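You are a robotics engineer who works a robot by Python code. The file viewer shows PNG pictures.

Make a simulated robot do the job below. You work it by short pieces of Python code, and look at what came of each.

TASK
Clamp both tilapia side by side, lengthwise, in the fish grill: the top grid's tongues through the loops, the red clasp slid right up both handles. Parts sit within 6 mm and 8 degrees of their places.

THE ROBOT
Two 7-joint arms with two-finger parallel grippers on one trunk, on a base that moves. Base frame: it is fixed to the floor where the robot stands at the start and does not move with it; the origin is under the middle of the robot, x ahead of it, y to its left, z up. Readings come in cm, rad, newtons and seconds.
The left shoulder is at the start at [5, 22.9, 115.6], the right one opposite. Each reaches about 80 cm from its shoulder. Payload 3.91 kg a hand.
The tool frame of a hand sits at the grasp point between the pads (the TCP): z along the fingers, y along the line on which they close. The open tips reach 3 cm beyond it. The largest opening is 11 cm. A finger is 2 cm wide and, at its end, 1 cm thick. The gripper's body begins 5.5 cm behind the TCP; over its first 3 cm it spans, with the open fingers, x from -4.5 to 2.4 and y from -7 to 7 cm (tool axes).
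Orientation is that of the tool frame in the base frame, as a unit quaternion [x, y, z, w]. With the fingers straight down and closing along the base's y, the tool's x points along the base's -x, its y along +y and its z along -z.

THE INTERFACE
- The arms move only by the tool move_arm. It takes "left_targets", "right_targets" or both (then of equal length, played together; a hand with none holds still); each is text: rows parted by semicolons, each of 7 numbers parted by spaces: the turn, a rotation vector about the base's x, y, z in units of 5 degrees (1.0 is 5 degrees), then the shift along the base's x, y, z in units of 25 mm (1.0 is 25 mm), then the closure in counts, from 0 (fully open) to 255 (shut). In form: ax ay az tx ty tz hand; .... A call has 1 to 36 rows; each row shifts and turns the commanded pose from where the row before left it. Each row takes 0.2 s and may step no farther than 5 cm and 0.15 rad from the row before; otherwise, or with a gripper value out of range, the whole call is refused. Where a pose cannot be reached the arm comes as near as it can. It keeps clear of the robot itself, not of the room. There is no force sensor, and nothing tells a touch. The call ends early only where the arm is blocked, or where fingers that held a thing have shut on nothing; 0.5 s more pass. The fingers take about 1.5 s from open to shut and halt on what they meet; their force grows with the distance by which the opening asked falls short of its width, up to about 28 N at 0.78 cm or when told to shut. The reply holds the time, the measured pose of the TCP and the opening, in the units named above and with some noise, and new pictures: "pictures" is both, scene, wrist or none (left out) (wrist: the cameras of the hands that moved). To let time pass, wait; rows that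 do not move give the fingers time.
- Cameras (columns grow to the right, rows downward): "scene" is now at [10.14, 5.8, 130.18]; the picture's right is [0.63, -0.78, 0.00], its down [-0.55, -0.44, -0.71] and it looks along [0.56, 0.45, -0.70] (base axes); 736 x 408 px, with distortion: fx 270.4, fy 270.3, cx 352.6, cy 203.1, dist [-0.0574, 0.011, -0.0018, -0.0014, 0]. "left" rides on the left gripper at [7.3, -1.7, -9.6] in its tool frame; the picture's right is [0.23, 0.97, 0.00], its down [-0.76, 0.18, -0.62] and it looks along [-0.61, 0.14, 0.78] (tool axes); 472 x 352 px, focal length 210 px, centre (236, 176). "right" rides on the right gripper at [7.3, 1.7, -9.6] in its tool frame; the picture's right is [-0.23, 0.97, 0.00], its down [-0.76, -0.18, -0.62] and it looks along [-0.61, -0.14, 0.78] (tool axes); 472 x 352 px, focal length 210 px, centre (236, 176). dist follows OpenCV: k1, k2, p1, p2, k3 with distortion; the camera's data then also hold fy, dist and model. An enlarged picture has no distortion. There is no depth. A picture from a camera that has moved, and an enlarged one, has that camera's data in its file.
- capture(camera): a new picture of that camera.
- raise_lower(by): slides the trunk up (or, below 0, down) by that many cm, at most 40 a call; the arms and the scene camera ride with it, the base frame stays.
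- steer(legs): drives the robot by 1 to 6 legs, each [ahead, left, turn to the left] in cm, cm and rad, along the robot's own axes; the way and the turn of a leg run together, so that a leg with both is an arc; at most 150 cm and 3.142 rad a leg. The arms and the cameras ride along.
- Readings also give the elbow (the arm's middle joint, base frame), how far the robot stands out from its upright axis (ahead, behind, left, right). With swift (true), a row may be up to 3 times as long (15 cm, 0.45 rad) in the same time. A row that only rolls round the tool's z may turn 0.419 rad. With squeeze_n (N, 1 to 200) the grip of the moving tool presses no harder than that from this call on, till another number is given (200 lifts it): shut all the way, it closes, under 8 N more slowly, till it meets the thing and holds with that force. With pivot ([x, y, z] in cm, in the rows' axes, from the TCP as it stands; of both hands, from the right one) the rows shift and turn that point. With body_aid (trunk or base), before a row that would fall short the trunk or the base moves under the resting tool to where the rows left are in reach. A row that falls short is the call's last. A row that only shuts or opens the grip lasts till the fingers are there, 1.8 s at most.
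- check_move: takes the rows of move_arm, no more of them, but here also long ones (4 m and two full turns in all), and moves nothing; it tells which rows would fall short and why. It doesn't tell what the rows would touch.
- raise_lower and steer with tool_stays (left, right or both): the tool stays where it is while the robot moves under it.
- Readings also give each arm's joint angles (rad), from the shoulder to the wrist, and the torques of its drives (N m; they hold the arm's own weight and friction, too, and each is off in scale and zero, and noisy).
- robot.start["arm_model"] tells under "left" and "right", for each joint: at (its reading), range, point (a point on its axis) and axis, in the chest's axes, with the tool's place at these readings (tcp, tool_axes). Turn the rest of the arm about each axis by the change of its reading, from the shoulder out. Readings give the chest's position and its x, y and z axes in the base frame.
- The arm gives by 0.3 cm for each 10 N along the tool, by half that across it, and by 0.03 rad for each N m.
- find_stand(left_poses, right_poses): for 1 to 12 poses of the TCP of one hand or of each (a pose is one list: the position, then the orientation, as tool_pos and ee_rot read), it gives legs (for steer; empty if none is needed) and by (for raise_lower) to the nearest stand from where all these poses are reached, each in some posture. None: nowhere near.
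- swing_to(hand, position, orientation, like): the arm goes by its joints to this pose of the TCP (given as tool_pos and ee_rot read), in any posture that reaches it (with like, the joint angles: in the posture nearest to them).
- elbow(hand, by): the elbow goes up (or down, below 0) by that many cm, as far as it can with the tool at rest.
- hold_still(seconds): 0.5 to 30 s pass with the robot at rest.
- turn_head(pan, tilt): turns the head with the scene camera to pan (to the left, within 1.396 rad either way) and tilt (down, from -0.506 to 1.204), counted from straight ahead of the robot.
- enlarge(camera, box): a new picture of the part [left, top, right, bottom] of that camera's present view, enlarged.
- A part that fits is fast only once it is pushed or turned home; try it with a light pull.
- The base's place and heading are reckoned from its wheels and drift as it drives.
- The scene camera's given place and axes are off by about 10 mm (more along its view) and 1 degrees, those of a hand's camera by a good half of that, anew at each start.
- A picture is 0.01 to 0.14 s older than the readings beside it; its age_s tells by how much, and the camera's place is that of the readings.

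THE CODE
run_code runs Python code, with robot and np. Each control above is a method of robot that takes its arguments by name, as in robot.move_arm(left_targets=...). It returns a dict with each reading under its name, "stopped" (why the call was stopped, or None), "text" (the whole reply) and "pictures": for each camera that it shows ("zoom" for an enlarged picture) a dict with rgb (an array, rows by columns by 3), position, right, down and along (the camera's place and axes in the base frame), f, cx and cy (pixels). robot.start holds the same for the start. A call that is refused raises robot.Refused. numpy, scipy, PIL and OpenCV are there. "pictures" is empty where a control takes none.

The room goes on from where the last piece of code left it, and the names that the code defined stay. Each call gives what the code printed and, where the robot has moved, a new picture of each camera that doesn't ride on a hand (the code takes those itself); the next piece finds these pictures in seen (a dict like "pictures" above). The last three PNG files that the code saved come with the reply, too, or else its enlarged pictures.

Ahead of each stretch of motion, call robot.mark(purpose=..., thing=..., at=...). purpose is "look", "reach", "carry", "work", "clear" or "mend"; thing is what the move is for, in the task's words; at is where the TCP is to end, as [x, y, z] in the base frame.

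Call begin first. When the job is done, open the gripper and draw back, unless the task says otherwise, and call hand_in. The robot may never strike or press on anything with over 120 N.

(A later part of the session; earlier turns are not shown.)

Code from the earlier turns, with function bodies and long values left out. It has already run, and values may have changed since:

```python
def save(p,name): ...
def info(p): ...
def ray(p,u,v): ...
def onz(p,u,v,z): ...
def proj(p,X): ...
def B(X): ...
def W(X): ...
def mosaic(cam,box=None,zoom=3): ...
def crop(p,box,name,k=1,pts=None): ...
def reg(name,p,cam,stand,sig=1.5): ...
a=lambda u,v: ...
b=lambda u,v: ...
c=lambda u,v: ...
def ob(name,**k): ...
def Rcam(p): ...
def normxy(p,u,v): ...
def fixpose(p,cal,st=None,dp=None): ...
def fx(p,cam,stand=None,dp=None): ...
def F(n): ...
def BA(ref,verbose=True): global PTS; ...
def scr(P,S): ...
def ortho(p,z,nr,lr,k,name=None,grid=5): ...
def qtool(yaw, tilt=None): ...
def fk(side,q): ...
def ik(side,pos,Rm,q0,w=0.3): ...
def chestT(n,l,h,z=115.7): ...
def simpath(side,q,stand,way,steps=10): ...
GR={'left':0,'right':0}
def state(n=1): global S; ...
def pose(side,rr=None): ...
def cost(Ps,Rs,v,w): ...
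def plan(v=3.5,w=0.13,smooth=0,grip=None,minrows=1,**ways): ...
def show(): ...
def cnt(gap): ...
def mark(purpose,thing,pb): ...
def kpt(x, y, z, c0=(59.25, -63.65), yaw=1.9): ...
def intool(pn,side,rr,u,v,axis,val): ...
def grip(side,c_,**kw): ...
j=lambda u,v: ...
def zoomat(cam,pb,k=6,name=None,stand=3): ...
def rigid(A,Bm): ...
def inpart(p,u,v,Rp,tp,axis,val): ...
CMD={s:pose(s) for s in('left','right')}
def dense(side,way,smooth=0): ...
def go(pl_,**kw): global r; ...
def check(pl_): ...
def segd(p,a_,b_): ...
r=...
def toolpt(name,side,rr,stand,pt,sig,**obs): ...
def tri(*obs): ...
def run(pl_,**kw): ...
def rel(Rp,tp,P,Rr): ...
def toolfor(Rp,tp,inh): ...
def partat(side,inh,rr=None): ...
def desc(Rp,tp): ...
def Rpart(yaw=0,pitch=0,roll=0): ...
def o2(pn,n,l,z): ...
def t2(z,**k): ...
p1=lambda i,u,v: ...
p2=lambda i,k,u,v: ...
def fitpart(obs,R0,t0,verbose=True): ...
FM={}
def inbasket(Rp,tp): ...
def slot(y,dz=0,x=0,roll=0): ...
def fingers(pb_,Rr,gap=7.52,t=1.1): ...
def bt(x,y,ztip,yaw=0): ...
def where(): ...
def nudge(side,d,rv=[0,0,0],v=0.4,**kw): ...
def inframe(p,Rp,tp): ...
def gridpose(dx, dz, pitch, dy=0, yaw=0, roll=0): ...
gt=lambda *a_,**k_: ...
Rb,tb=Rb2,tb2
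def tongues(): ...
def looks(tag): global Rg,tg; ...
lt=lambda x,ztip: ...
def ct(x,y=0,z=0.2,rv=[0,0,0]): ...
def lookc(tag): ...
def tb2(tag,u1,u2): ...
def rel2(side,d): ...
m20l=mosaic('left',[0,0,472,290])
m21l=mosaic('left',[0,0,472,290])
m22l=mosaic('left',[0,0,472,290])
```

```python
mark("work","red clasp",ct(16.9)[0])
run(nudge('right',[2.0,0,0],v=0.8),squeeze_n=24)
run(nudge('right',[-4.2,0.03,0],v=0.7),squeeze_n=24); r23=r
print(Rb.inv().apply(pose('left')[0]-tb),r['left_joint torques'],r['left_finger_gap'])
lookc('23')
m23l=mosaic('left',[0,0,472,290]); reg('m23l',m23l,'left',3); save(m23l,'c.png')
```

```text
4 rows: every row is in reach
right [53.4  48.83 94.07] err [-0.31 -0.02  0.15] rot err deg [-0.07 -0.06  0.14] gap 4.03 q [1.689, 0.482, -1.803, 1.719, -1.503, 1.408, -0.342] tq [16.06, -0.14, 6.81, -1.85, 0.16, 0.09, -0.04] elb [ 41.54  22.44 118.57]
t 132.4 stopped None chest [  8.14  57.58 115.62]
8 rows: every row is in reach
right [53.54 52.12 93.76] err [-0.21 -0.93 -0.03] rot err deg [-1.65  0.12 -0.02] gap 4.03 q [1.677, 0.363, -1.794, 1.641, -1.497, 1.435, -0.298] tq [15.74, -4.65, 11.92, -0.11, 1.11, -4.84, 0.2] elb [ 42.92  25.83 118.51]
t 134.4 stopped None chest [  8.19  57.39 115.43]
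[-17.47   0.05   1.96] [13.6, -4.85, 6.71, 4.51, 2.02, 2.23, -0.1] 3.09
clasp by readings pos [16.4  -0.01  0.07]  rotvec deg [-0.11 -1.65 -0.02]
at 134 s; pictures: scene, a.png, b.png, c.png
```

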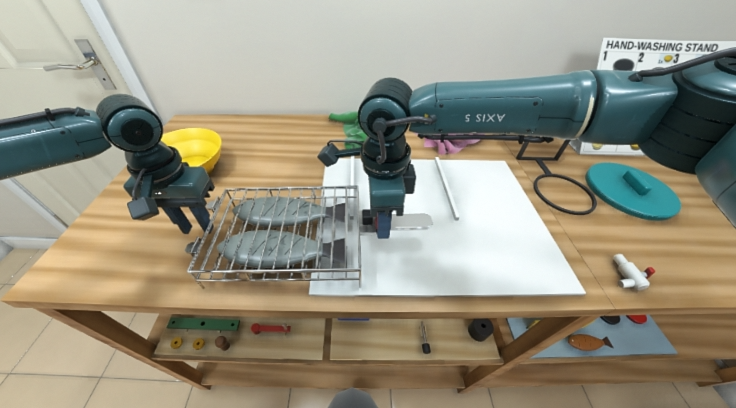

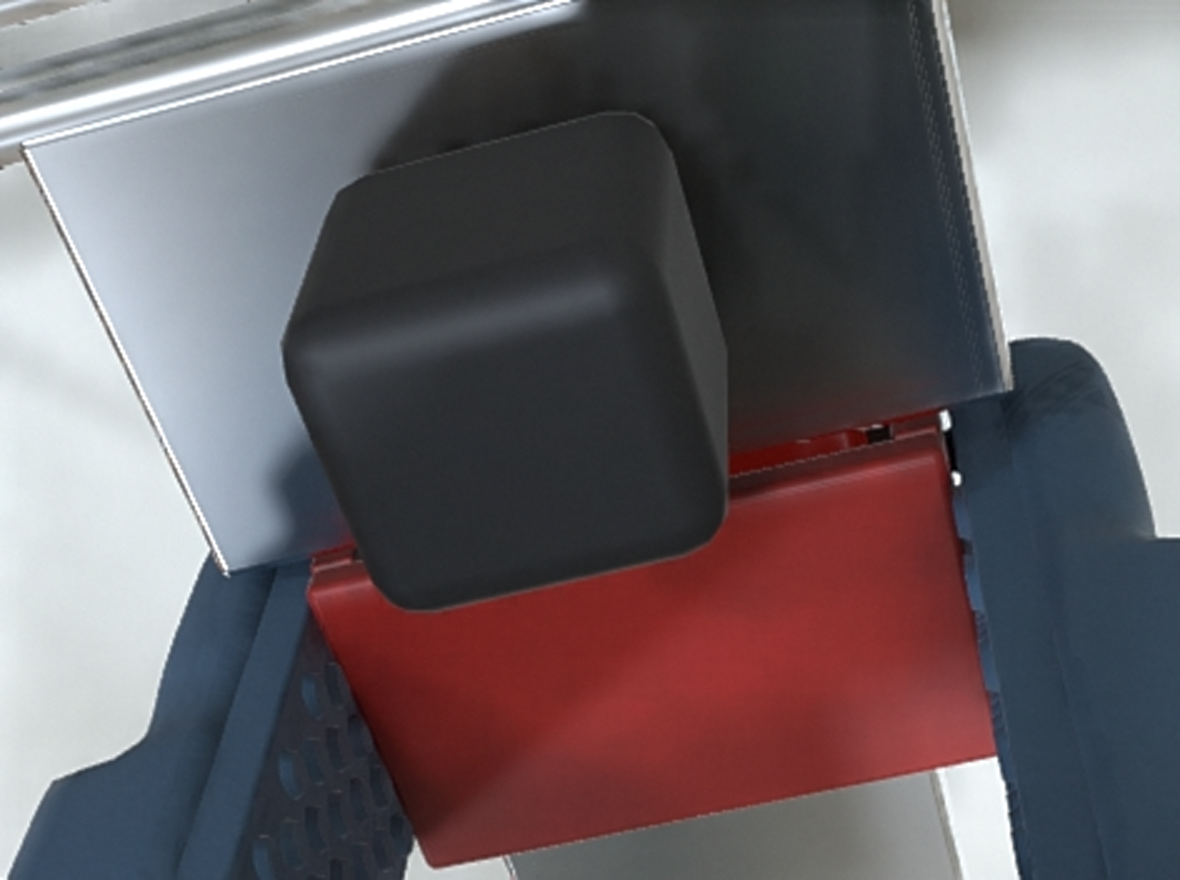

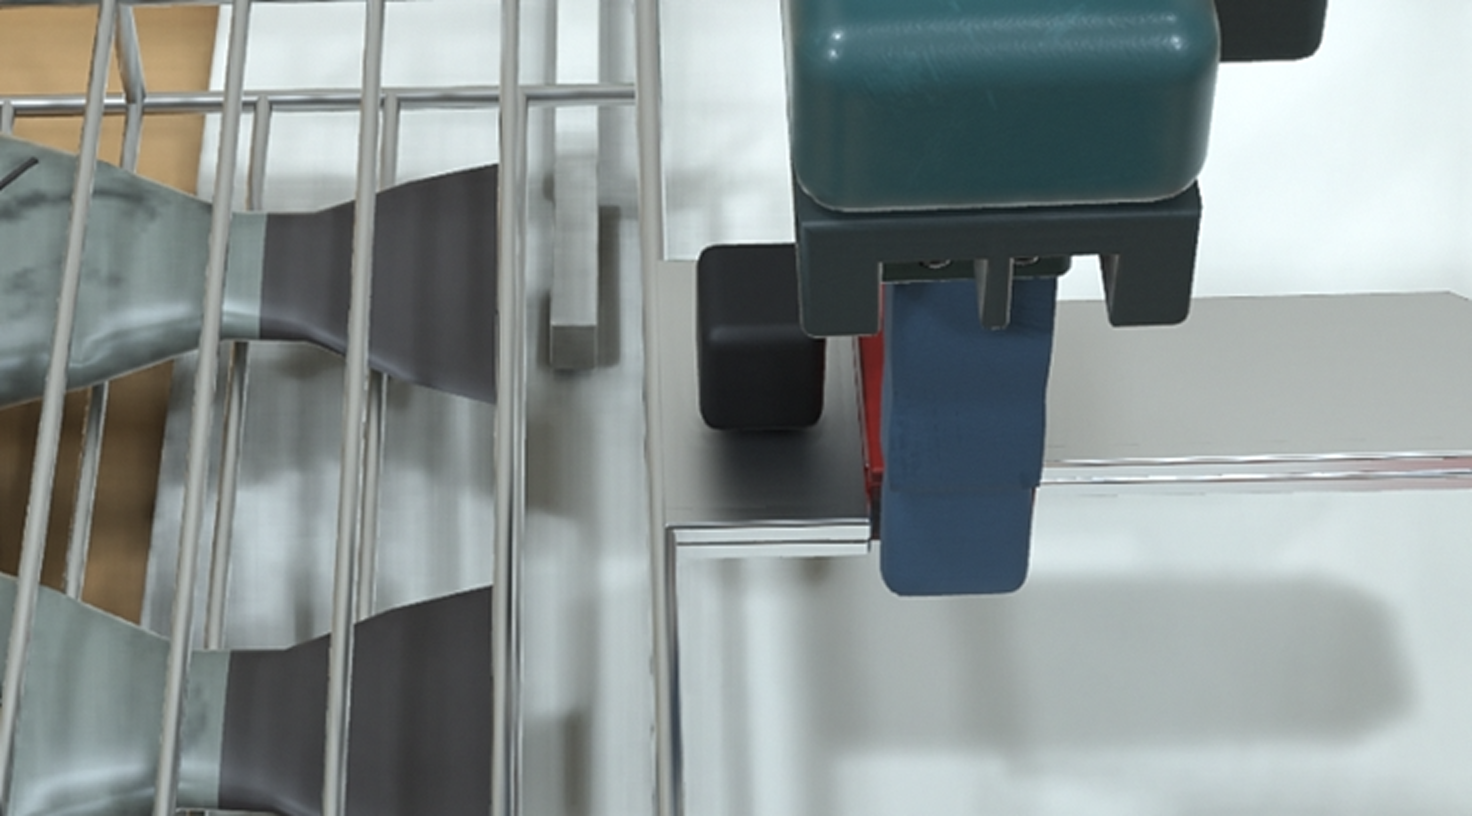

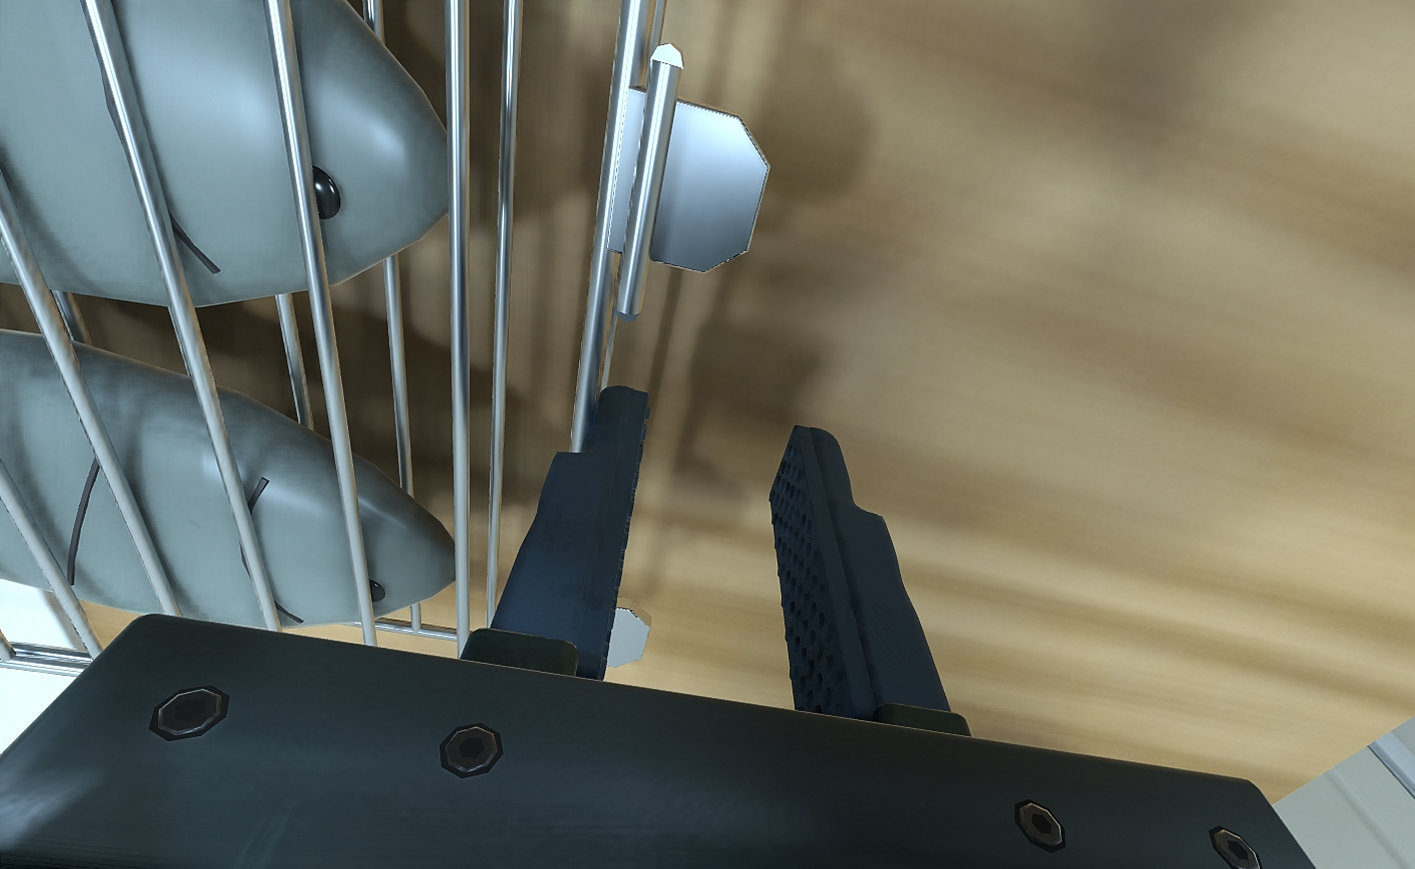

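```python
run(nudge('right',[1.85,0,0],v=0.45),squeeze_n=18); r24=r
print(Rb.inv().apply(pose('left')[0]-tb),r['left_joint torques'],r['left_finger_gap'])
lookc('24')
```

```text
6 rows: every row is in reach
right [53.42 51.05 93.95] err [-0.33 -0.15  0.1 ] rot err deg [-0.07 -0.06  0.09] gap 4.04 q [1.676, 0.414, -1.789, 1.677, -1.501, 1.415, -0.314] tq [16.4, 0.17, 6.65, -1.63, 0.06, -0.09, 0.07] elb [ 42.47  24.06 118.23]
t 136.1 stopped None chest [  8.12  57.58 115.62]
[-17.06   0.     1.82] [13.61, -1.03, 5.72, 0.32, 0.54, 0.56, -0.16] 3.27
clasp by readings pos [17.41 -0.12  0.23]  rotvec deg [ 0.06 -0.07  0.09]
at 136 s; pictures: scene, a.png, b.png
```

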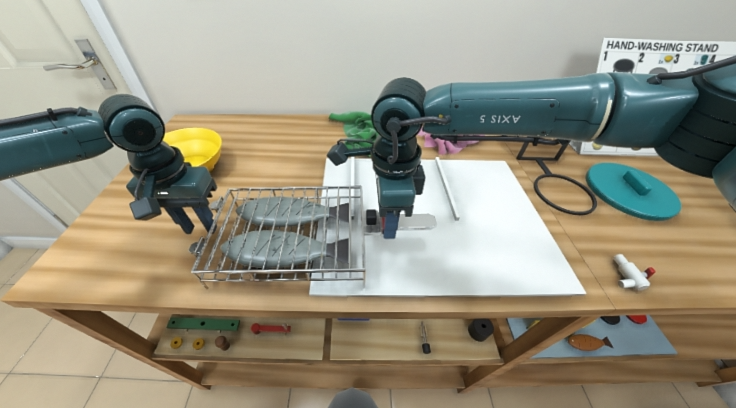

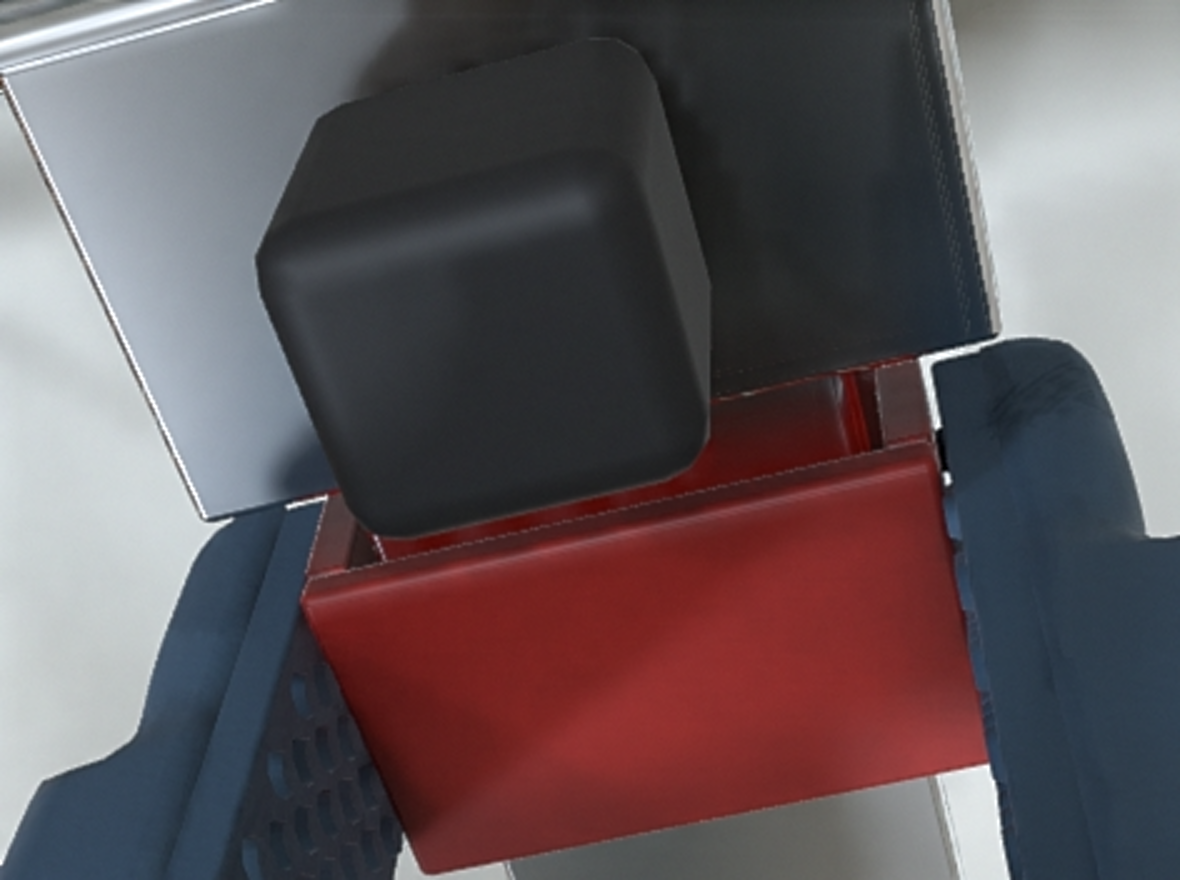

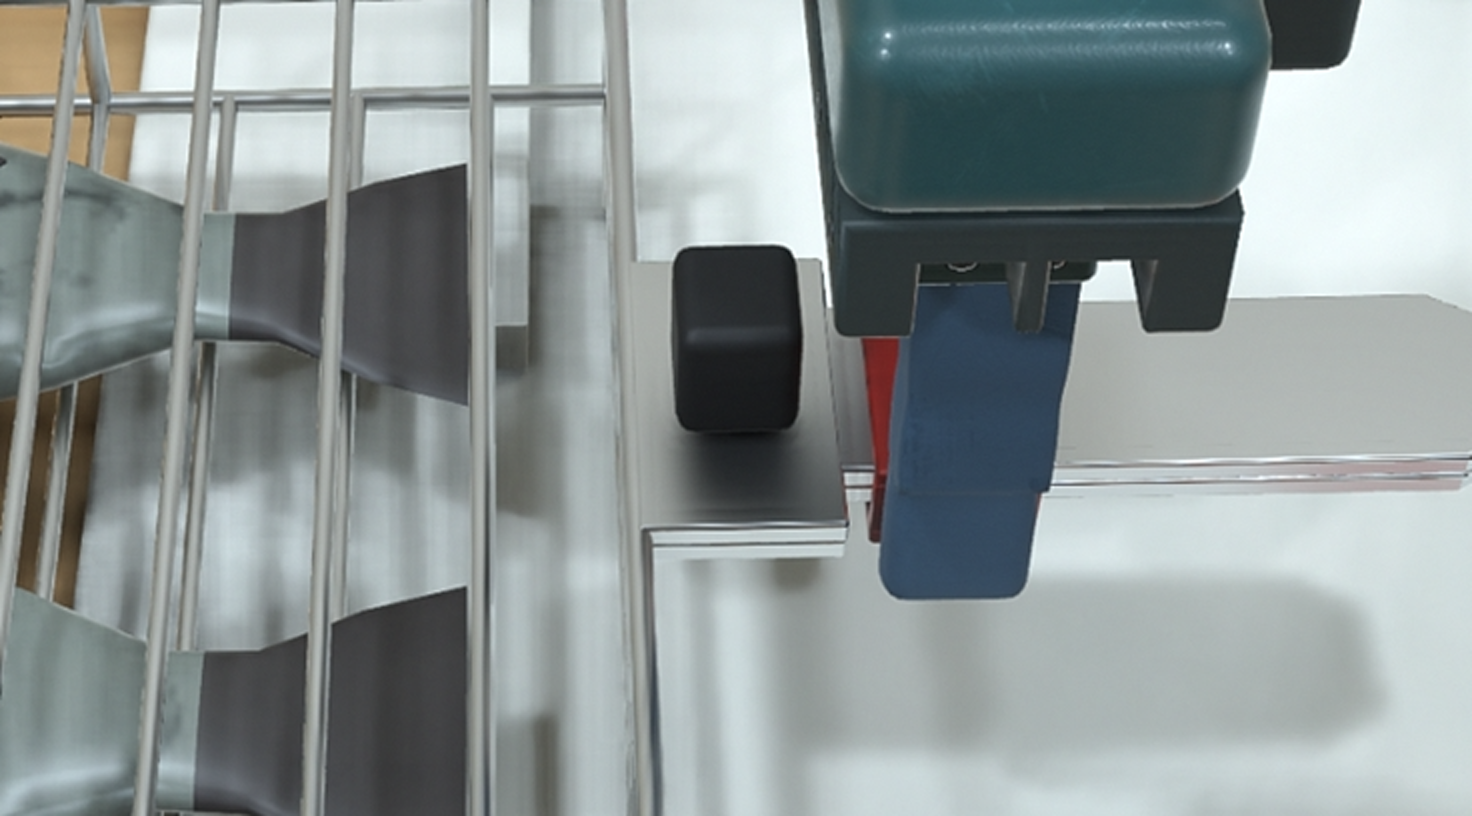

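```python
run(nudge('right',[-0.72,0.05,0],v=0.3),squeeze_n=18)
mark("clear","red clasp",B(CMD['right'][0])+[-6,-18,15])
grip('right',cnt(7.0)); r25=r
lookc('25')
```

```text
4 rows: every row is in reach
right [53.53 51.55 93.96] err [-0.28 -0.37  0.13] rot err deg [-0.42  0.16 -0.02] gap 4.04 q [1.676, 0.393, -1.787, 1.66, -1.499, 1.424, -0.309] tq [15.72, -2.25, 8.07, -1.29, 0.5, -1.68, 0.16] elb [ 42.9   24.9  118.04]
t 137.0 stopped None chest [  8.11  57.53 115.62]
right [53.66 51.78 93.93] err [-0.14 -0.14  0.1 ] rot err deg [-0.37  0.06  0.14] gap 6.95 q [1.674, 0.391, -1.787, 1.656, -1.497, 1.422, -0.312] tq [15.42, -0.96, 7.63, -0.88, 0.51, -0.88, 0.14] elb [ 42.72  25.09 118.11]
t 137.8 stopped None chest [  8.12  57.53 115.62]
clasp by readings pos [16.69  0.11  0.23]  rotvec deg [-0.05 -0.37  0.13]
at 138 s; pictures: scene, a.png, b.png
```

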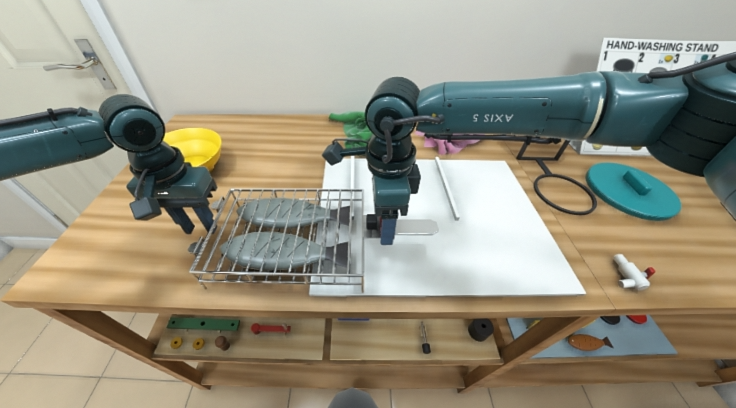

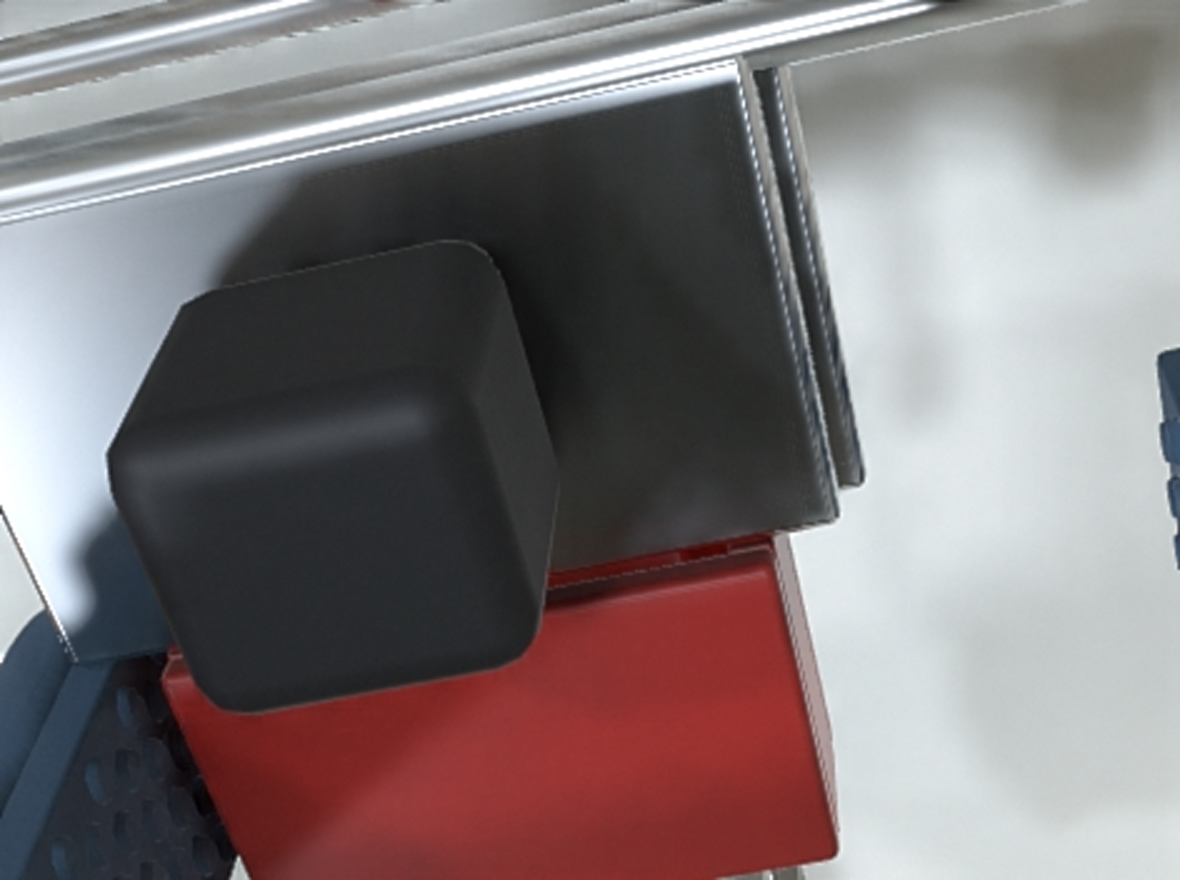

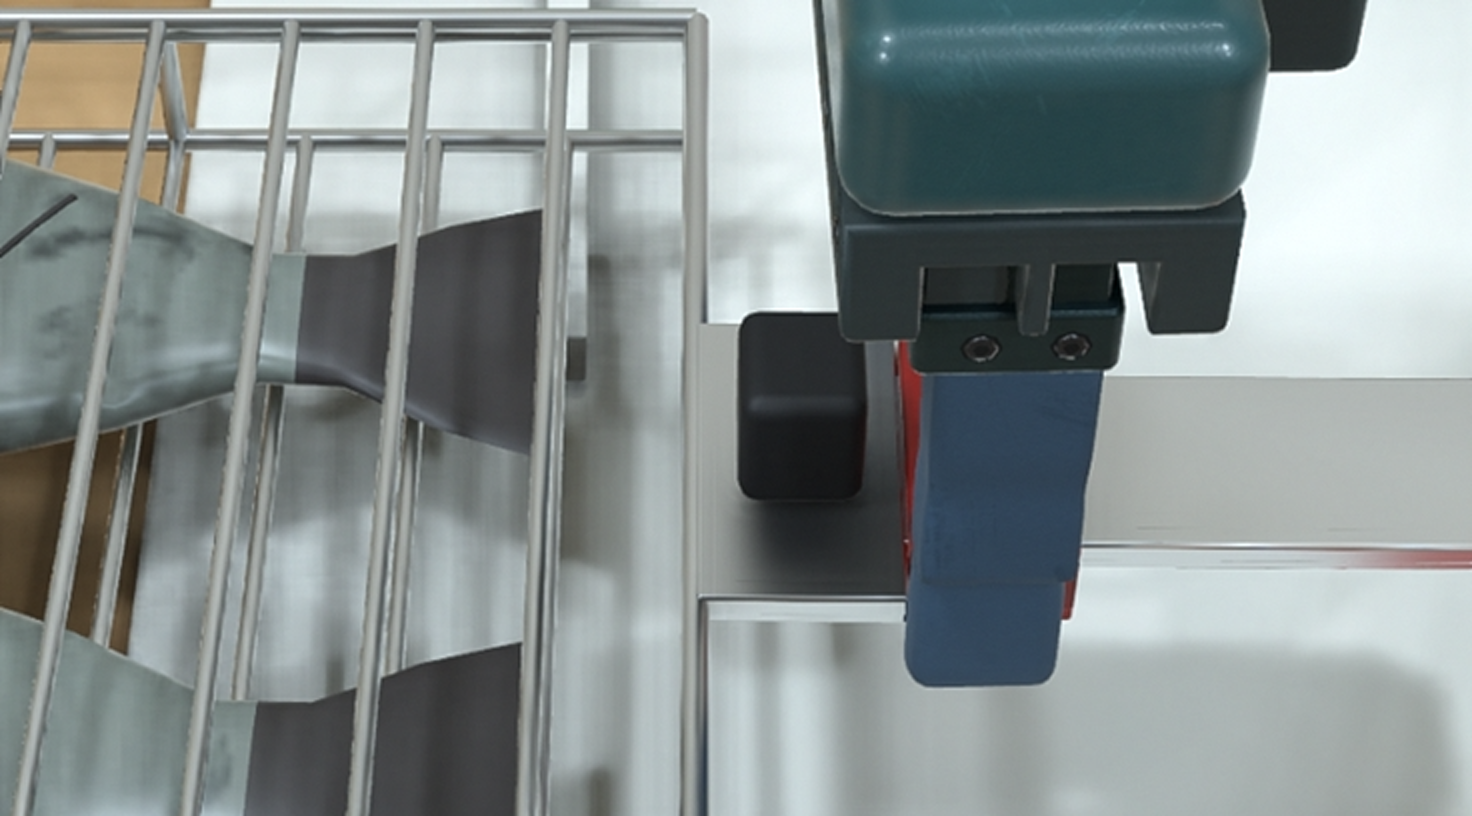

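```python
m25r=mosaic('right',[0,0,472,290]); reg('m25r',m25r,'right',3); crop(m25r,[350,150,1050,680],'a.png',2)
m25=mosaic('scene',[170,150,460,300],5); reg('m25',m25,'scene',3); save(m25,'b.png')
crop(zoomat('scene',[44,56,87],6,'z25b'),[0,0,736,408],'c.png',2)
print([intool('z25r','right',r25,u/2.5,v/2.5,2,1.62).round(2).tolist() for u,v in[(163,688),(777,568),(836,858)]],r['right_finger_gap']/2)
```

```text
[[0.55, -3.12, 1.62], [0.46, 0.99, 1.62], [-1.86, 0.88, 1.62]] 3.475
at 138 s; pictures: a.png, b.png, c.png
```

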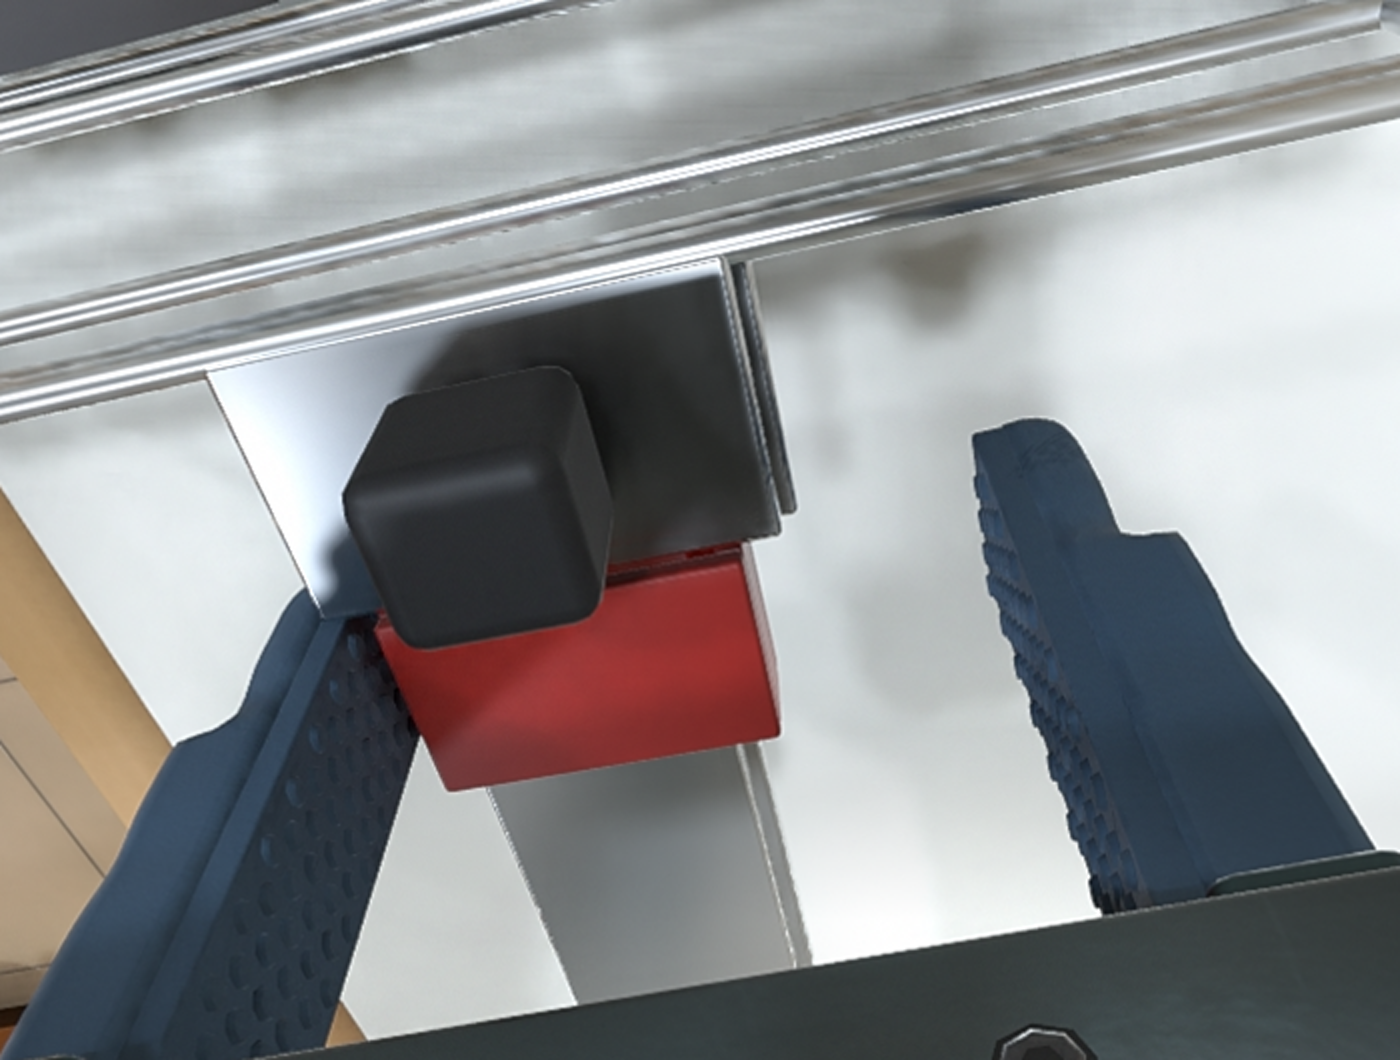

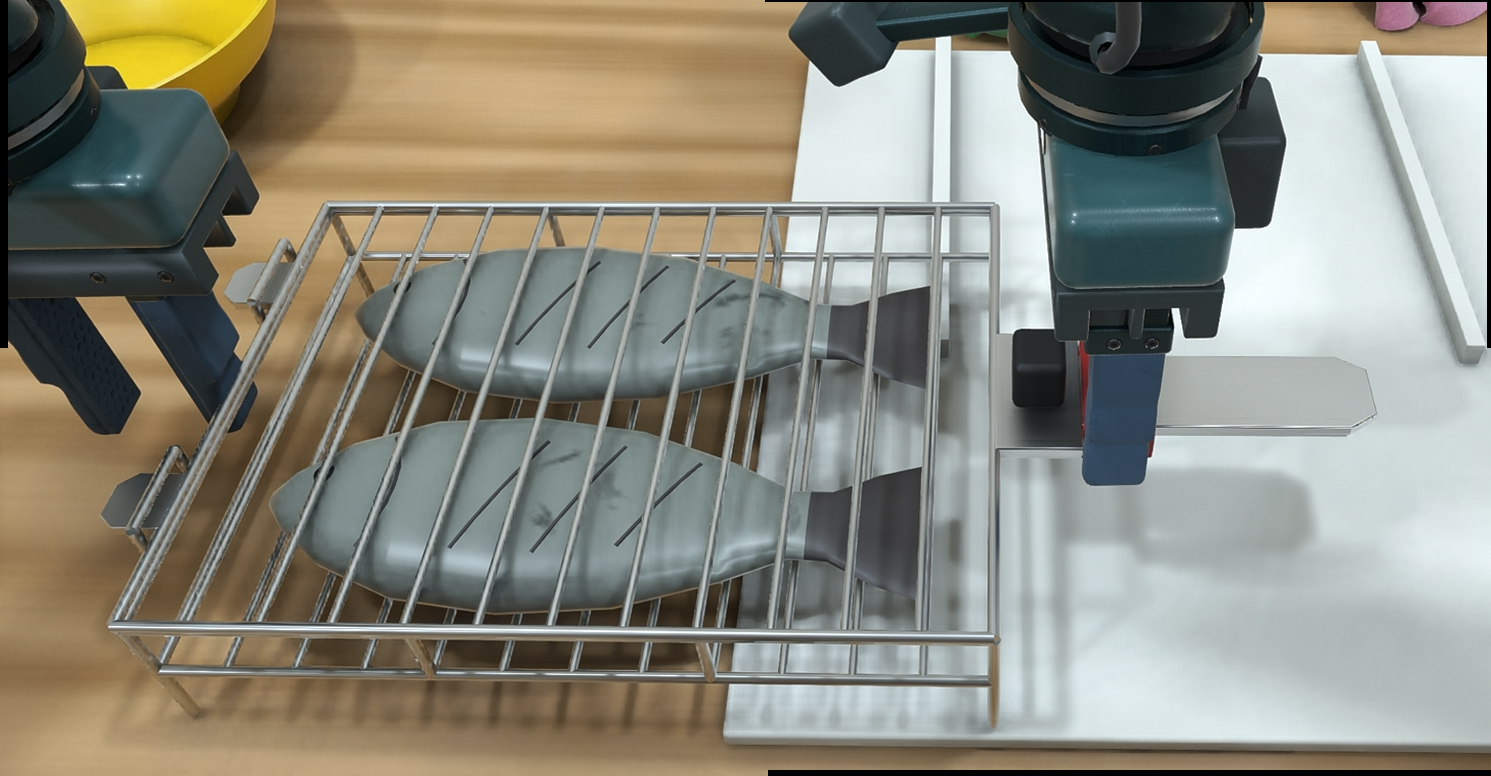

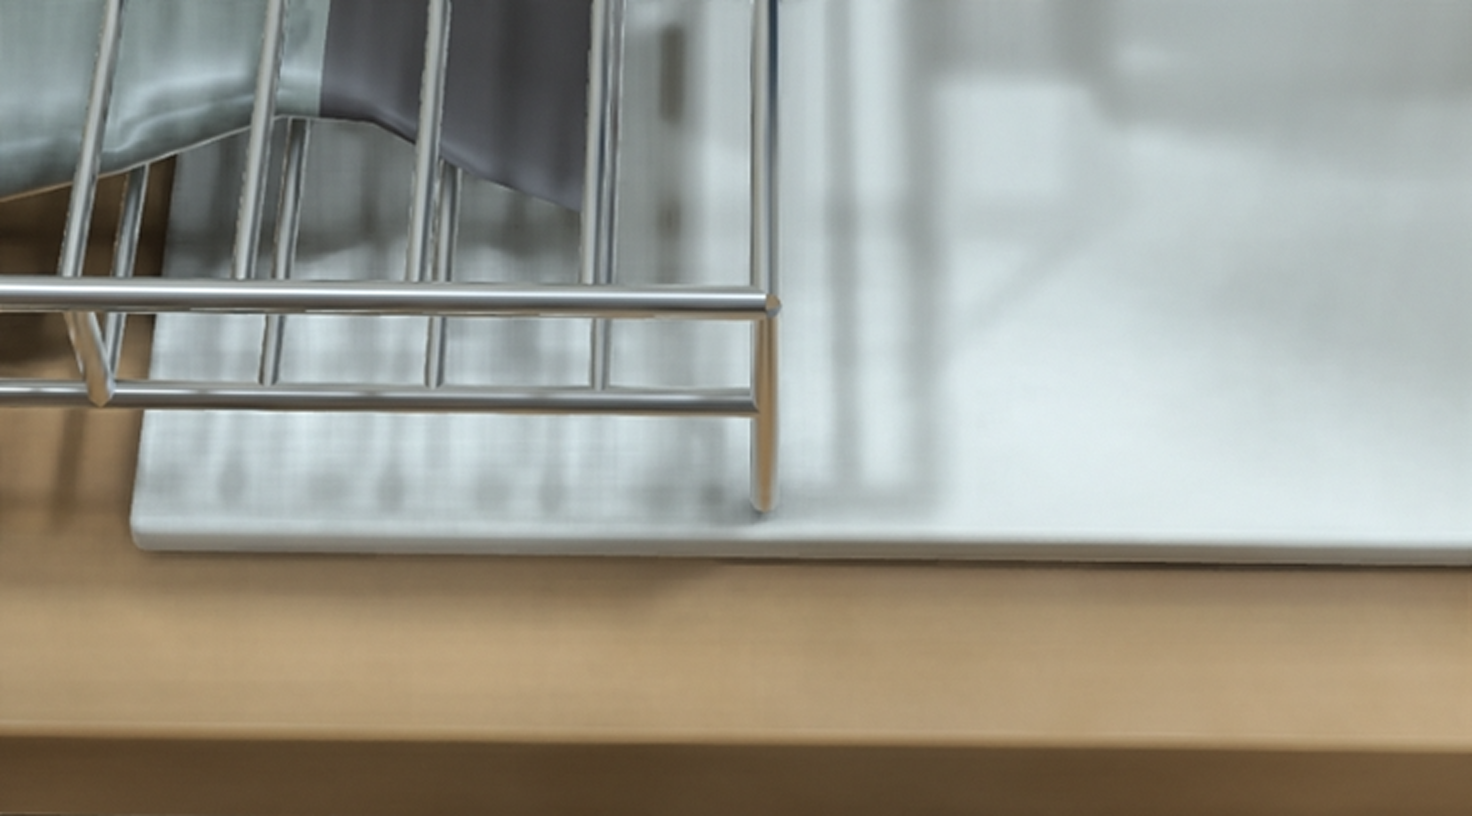

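```python
def rows_(side,ds):
    return [' '.join('%.4f'%x for x in[0,0,0,*(Rb.apply(d)/2.5)])+' %d'%GR[side] for d in ds]
dr=[[0.1,0,0],[0.3,-0.1,0],[0.2,-0.4,0.1],[0.1,-0.3,0.8]]; dl=[[-0.5,0,0],[-0.7,0,0.1],[-0.7,0,0.6],[-0.5,0,1.2]]
sv=dict(CMD)
CMD['right']=(sv['right'][0]+Rb.apply(np.sum(dr,0)),sv['right'][1]); CMD['left']=(sv['left'][0]+Rb.apply(np.sum(dl,0)),sv['left'][1])
pr0,pl0=B(CMD['right'][0]),B(CMD['left'][0])
Pb=plan(right=[(pr0+[0,0,5],None),([47,32,107],None)],left=[(pl0+[0,0.5,5],None),([47,97,107],None)],v=2.8,smooth=0.8,grip={s:(lambda u,s=s,g=GR[s]:g if u<0.3 else 0) for s in('left','right')})
CMD.update(sv)
mark("clear","fish grill",[47,32,107])
run({'right_targets':rows_('right',dr)+Pb['right_targets'],'left_targets':rows_('left',dl)+Pb['left_targets']},squeeze_n=200); r26=r
m26=mosaic('scene',[170,150,460,300],5); reg('m26',m26,'scene',3); save(m26,'a.png')
crop(zoomat('scene',[52.5,50,92],6,'z26'),[0,0,736,408],'b.png',2)
m26l=mosaic('left',[0,0,472,290]); reg('m26l',m26l,'left',3); save(m26l,'c.png')
```

```text
15 rows: every row is in reach
right [ 46.93  32.   106.98] err [-0.07 -0.   -0.02] rot err deg [-0.06  0.19 -0.02] gap 10.97 q [1.957, 1.065, -1.672, 2.044, -1.311, 1.723, -0.574] tq [10.59, -1.94, 5.94, -2.83, 0.12, 0.09, 0.07] elb [ 29.26   8.54 121.69]
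left [ 46.86  97.11 106.98] err [-0.14  0.11 -0.02] rot err deg [-0.29 -0.02  0.23] gap 10.98 q [1.815, 1.358, -1.51, 1.866, 1.742, -1.824, 0.529] tq [9.72, -1.96, 4.98, -2.07, -0.02, -0.02, -0.07] elb [ 20.94 110.67 117.6 ]
t 141.4 stopped None chest [  8.08  57.48 115.44]
at 141 s; pictures: scene, a.png, b.png, c.png
```

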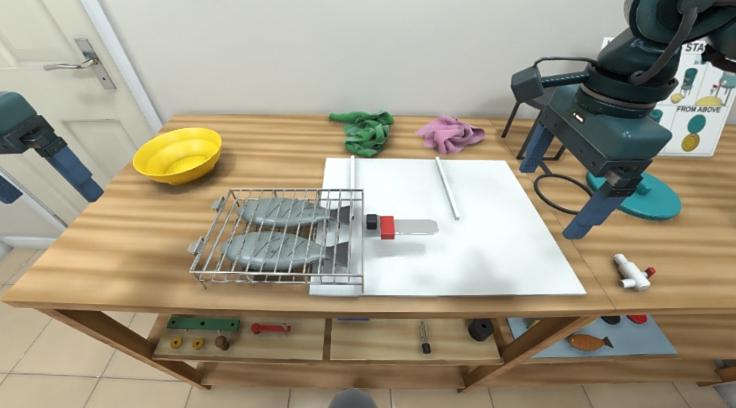

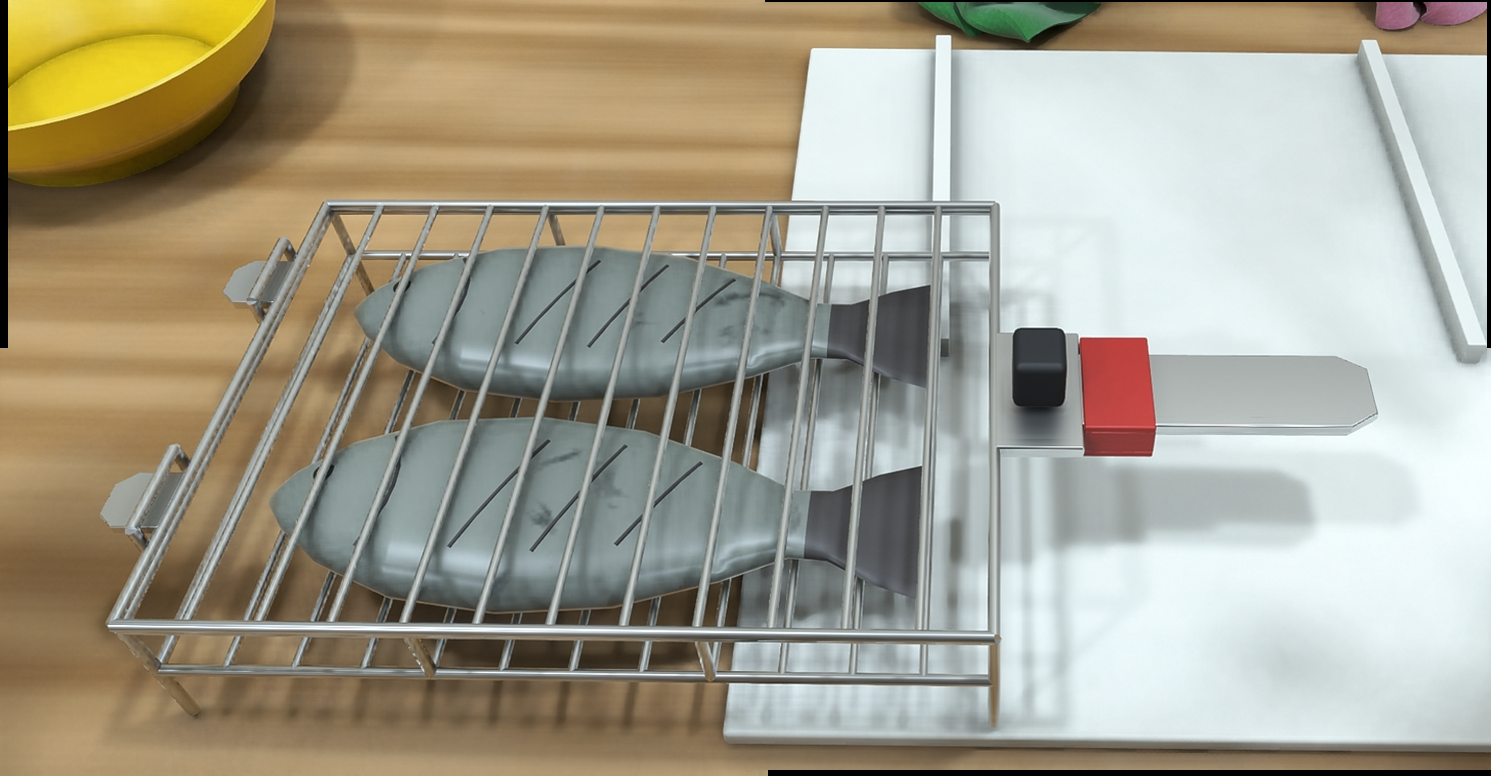

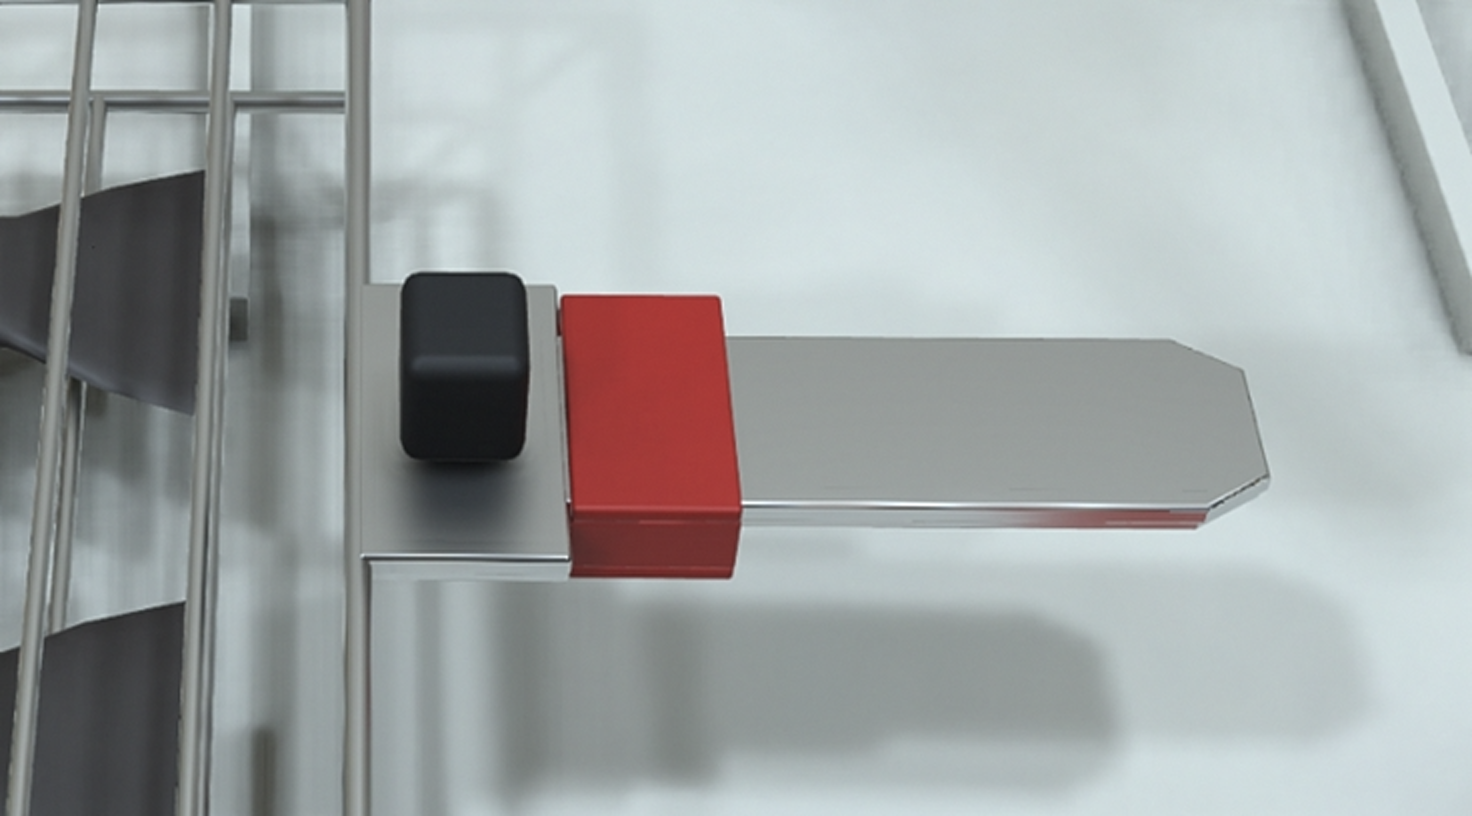

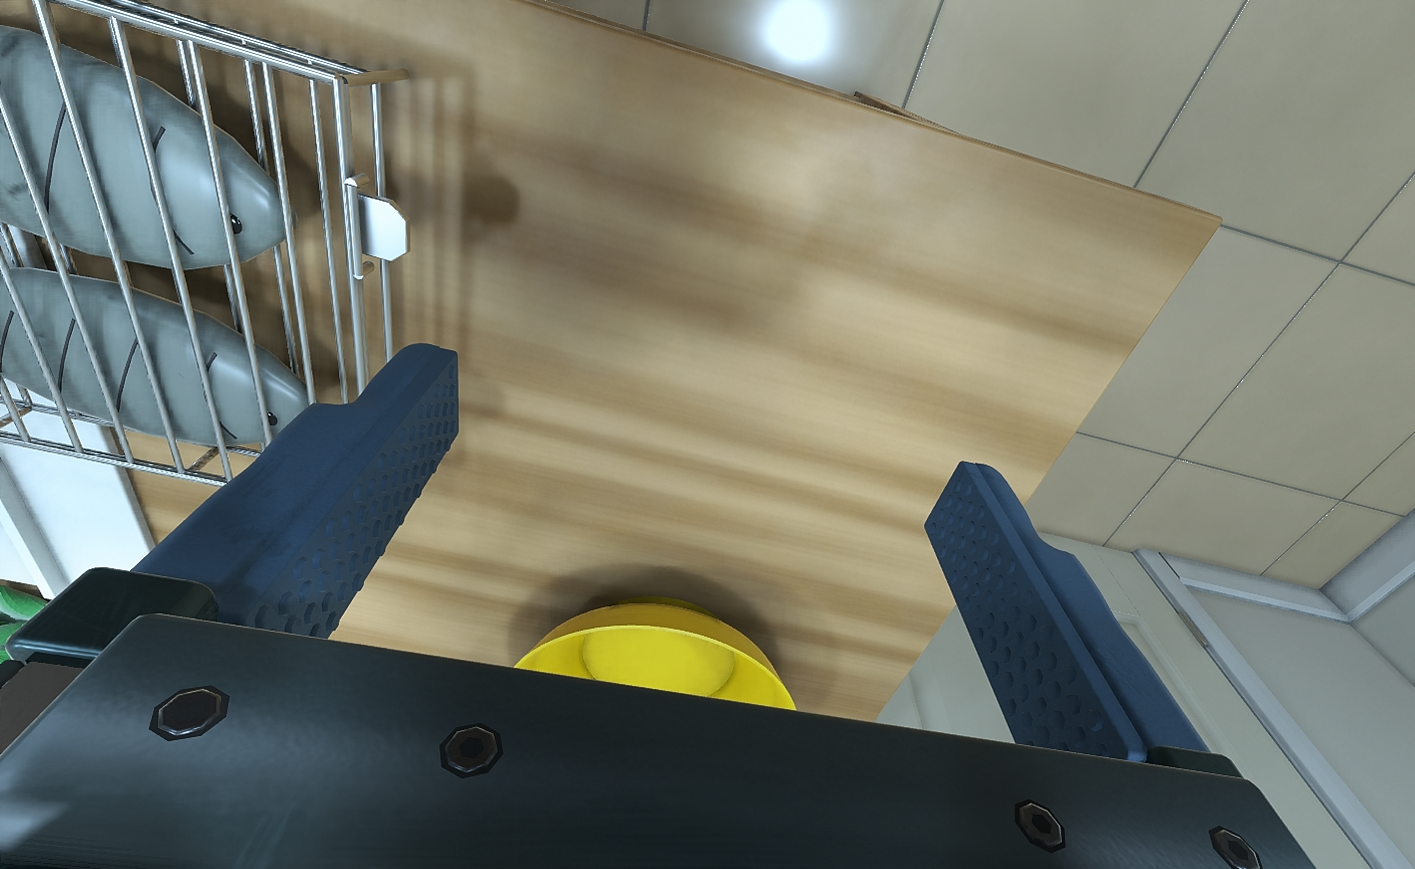

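```python
q_=F('m26')
oK=[(q_,X,uv) for X,uv in[([-13.5,-9.5,-2.5],(163,669)),([13.5,-9.5,-2.5],(994,679)),([-13.5,9.5,-2.5],(354,255)),([13.5,9.5,-2.5],(993,256)),([-4.5,-9.5,-2.5],(431,673)),([4.5,-9.5,-2.5],(711,676)),([4.5,9.5,-2.5],(779,255)),([-13.95,-6.57,1.05],(132,531)),([-13.95,6.57,1.05],(283,240))]]
RbF,tbF=fitpart(oK,Rb,tb)
def planar(obs,p):
    A=np.array([X for X,_ in obs],float); Y=np.array([inpart(p,*uv,RbF,tbF,2,X[2]) for X,uv in obs]); a_=A[:,:2]-A[:,:2].mean(0); y_=Y[:,:2]-Y[:,:2].mean(0)
    th=np.arctan2((a_[:,0]*y_[:,1]-a_[:,1]*y_[:,0]).sum(),(a_*y_).sum()); return 'offset',(Y-A).mean(0)[:2],'yaw %.1f'%np.degrees(th)
print('grid',planar([([-13.5,9.5,.4],(329,204)),([13.5,9.5,.4],(994,205)),([13.5,-9.5,.4],(995,636)),([-13.5,-9.5,.4],(114,625))],q_))
print('clasp',planar([([16.5,2.05,.9],(1080,338)),([18.9,2.05,.9],(1147,338)),([18.9,-2.05,.9],(1156,428)),([16.5,-2.05,.9],(1085,428))],q_))
fz=np.array([0,0,-2.58])
print('far fish',planar([(FM[k]+fz,uv) for k,uv in dict(c1l=(516,343),c1r=(600,261),c2l=(588,347),c3l=(662,342),c3r=(734,280)).items()],q_))
print('near fish',planar([(FM[k]+fz,uv) for k,uv in dict(c1l=(449,547),c1r=(549,440),c2l=(531,551),c3l=(615,545),c3r=(701,463)).items()],q_))
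m26r=mosaic('right',[0,0,472,290]); reg('m26r',m26r,'right',3); crop(m26r,[0,0,1415,860],'a.png',1,proj(F('m26r'),[PTS['spout'],PTS['labB'],PTS['bFR']]))
```

```text
c [53.11 69.02 90.92] yaw -1.69 pitch(handle up) 1.84 roll(back up) 0.05 res [5.8, 0.6, 1.8, 1.4, 0.9, 0.3, 1.4, 2.3, 3.3]
grid ('offset', array([ 0.01, -0.07]), 'yaw -0.1')
clasp ('offset', array([ 0.03, -0.11]), 'yaw -0.1')
far fish ('offset', array([-0.01,  4.54]), 'yaw 0.8')
near fish ('offset', array([-0.  , -4.23]), 'yaw 0.2')
at 141 s; pictures: a.png
```

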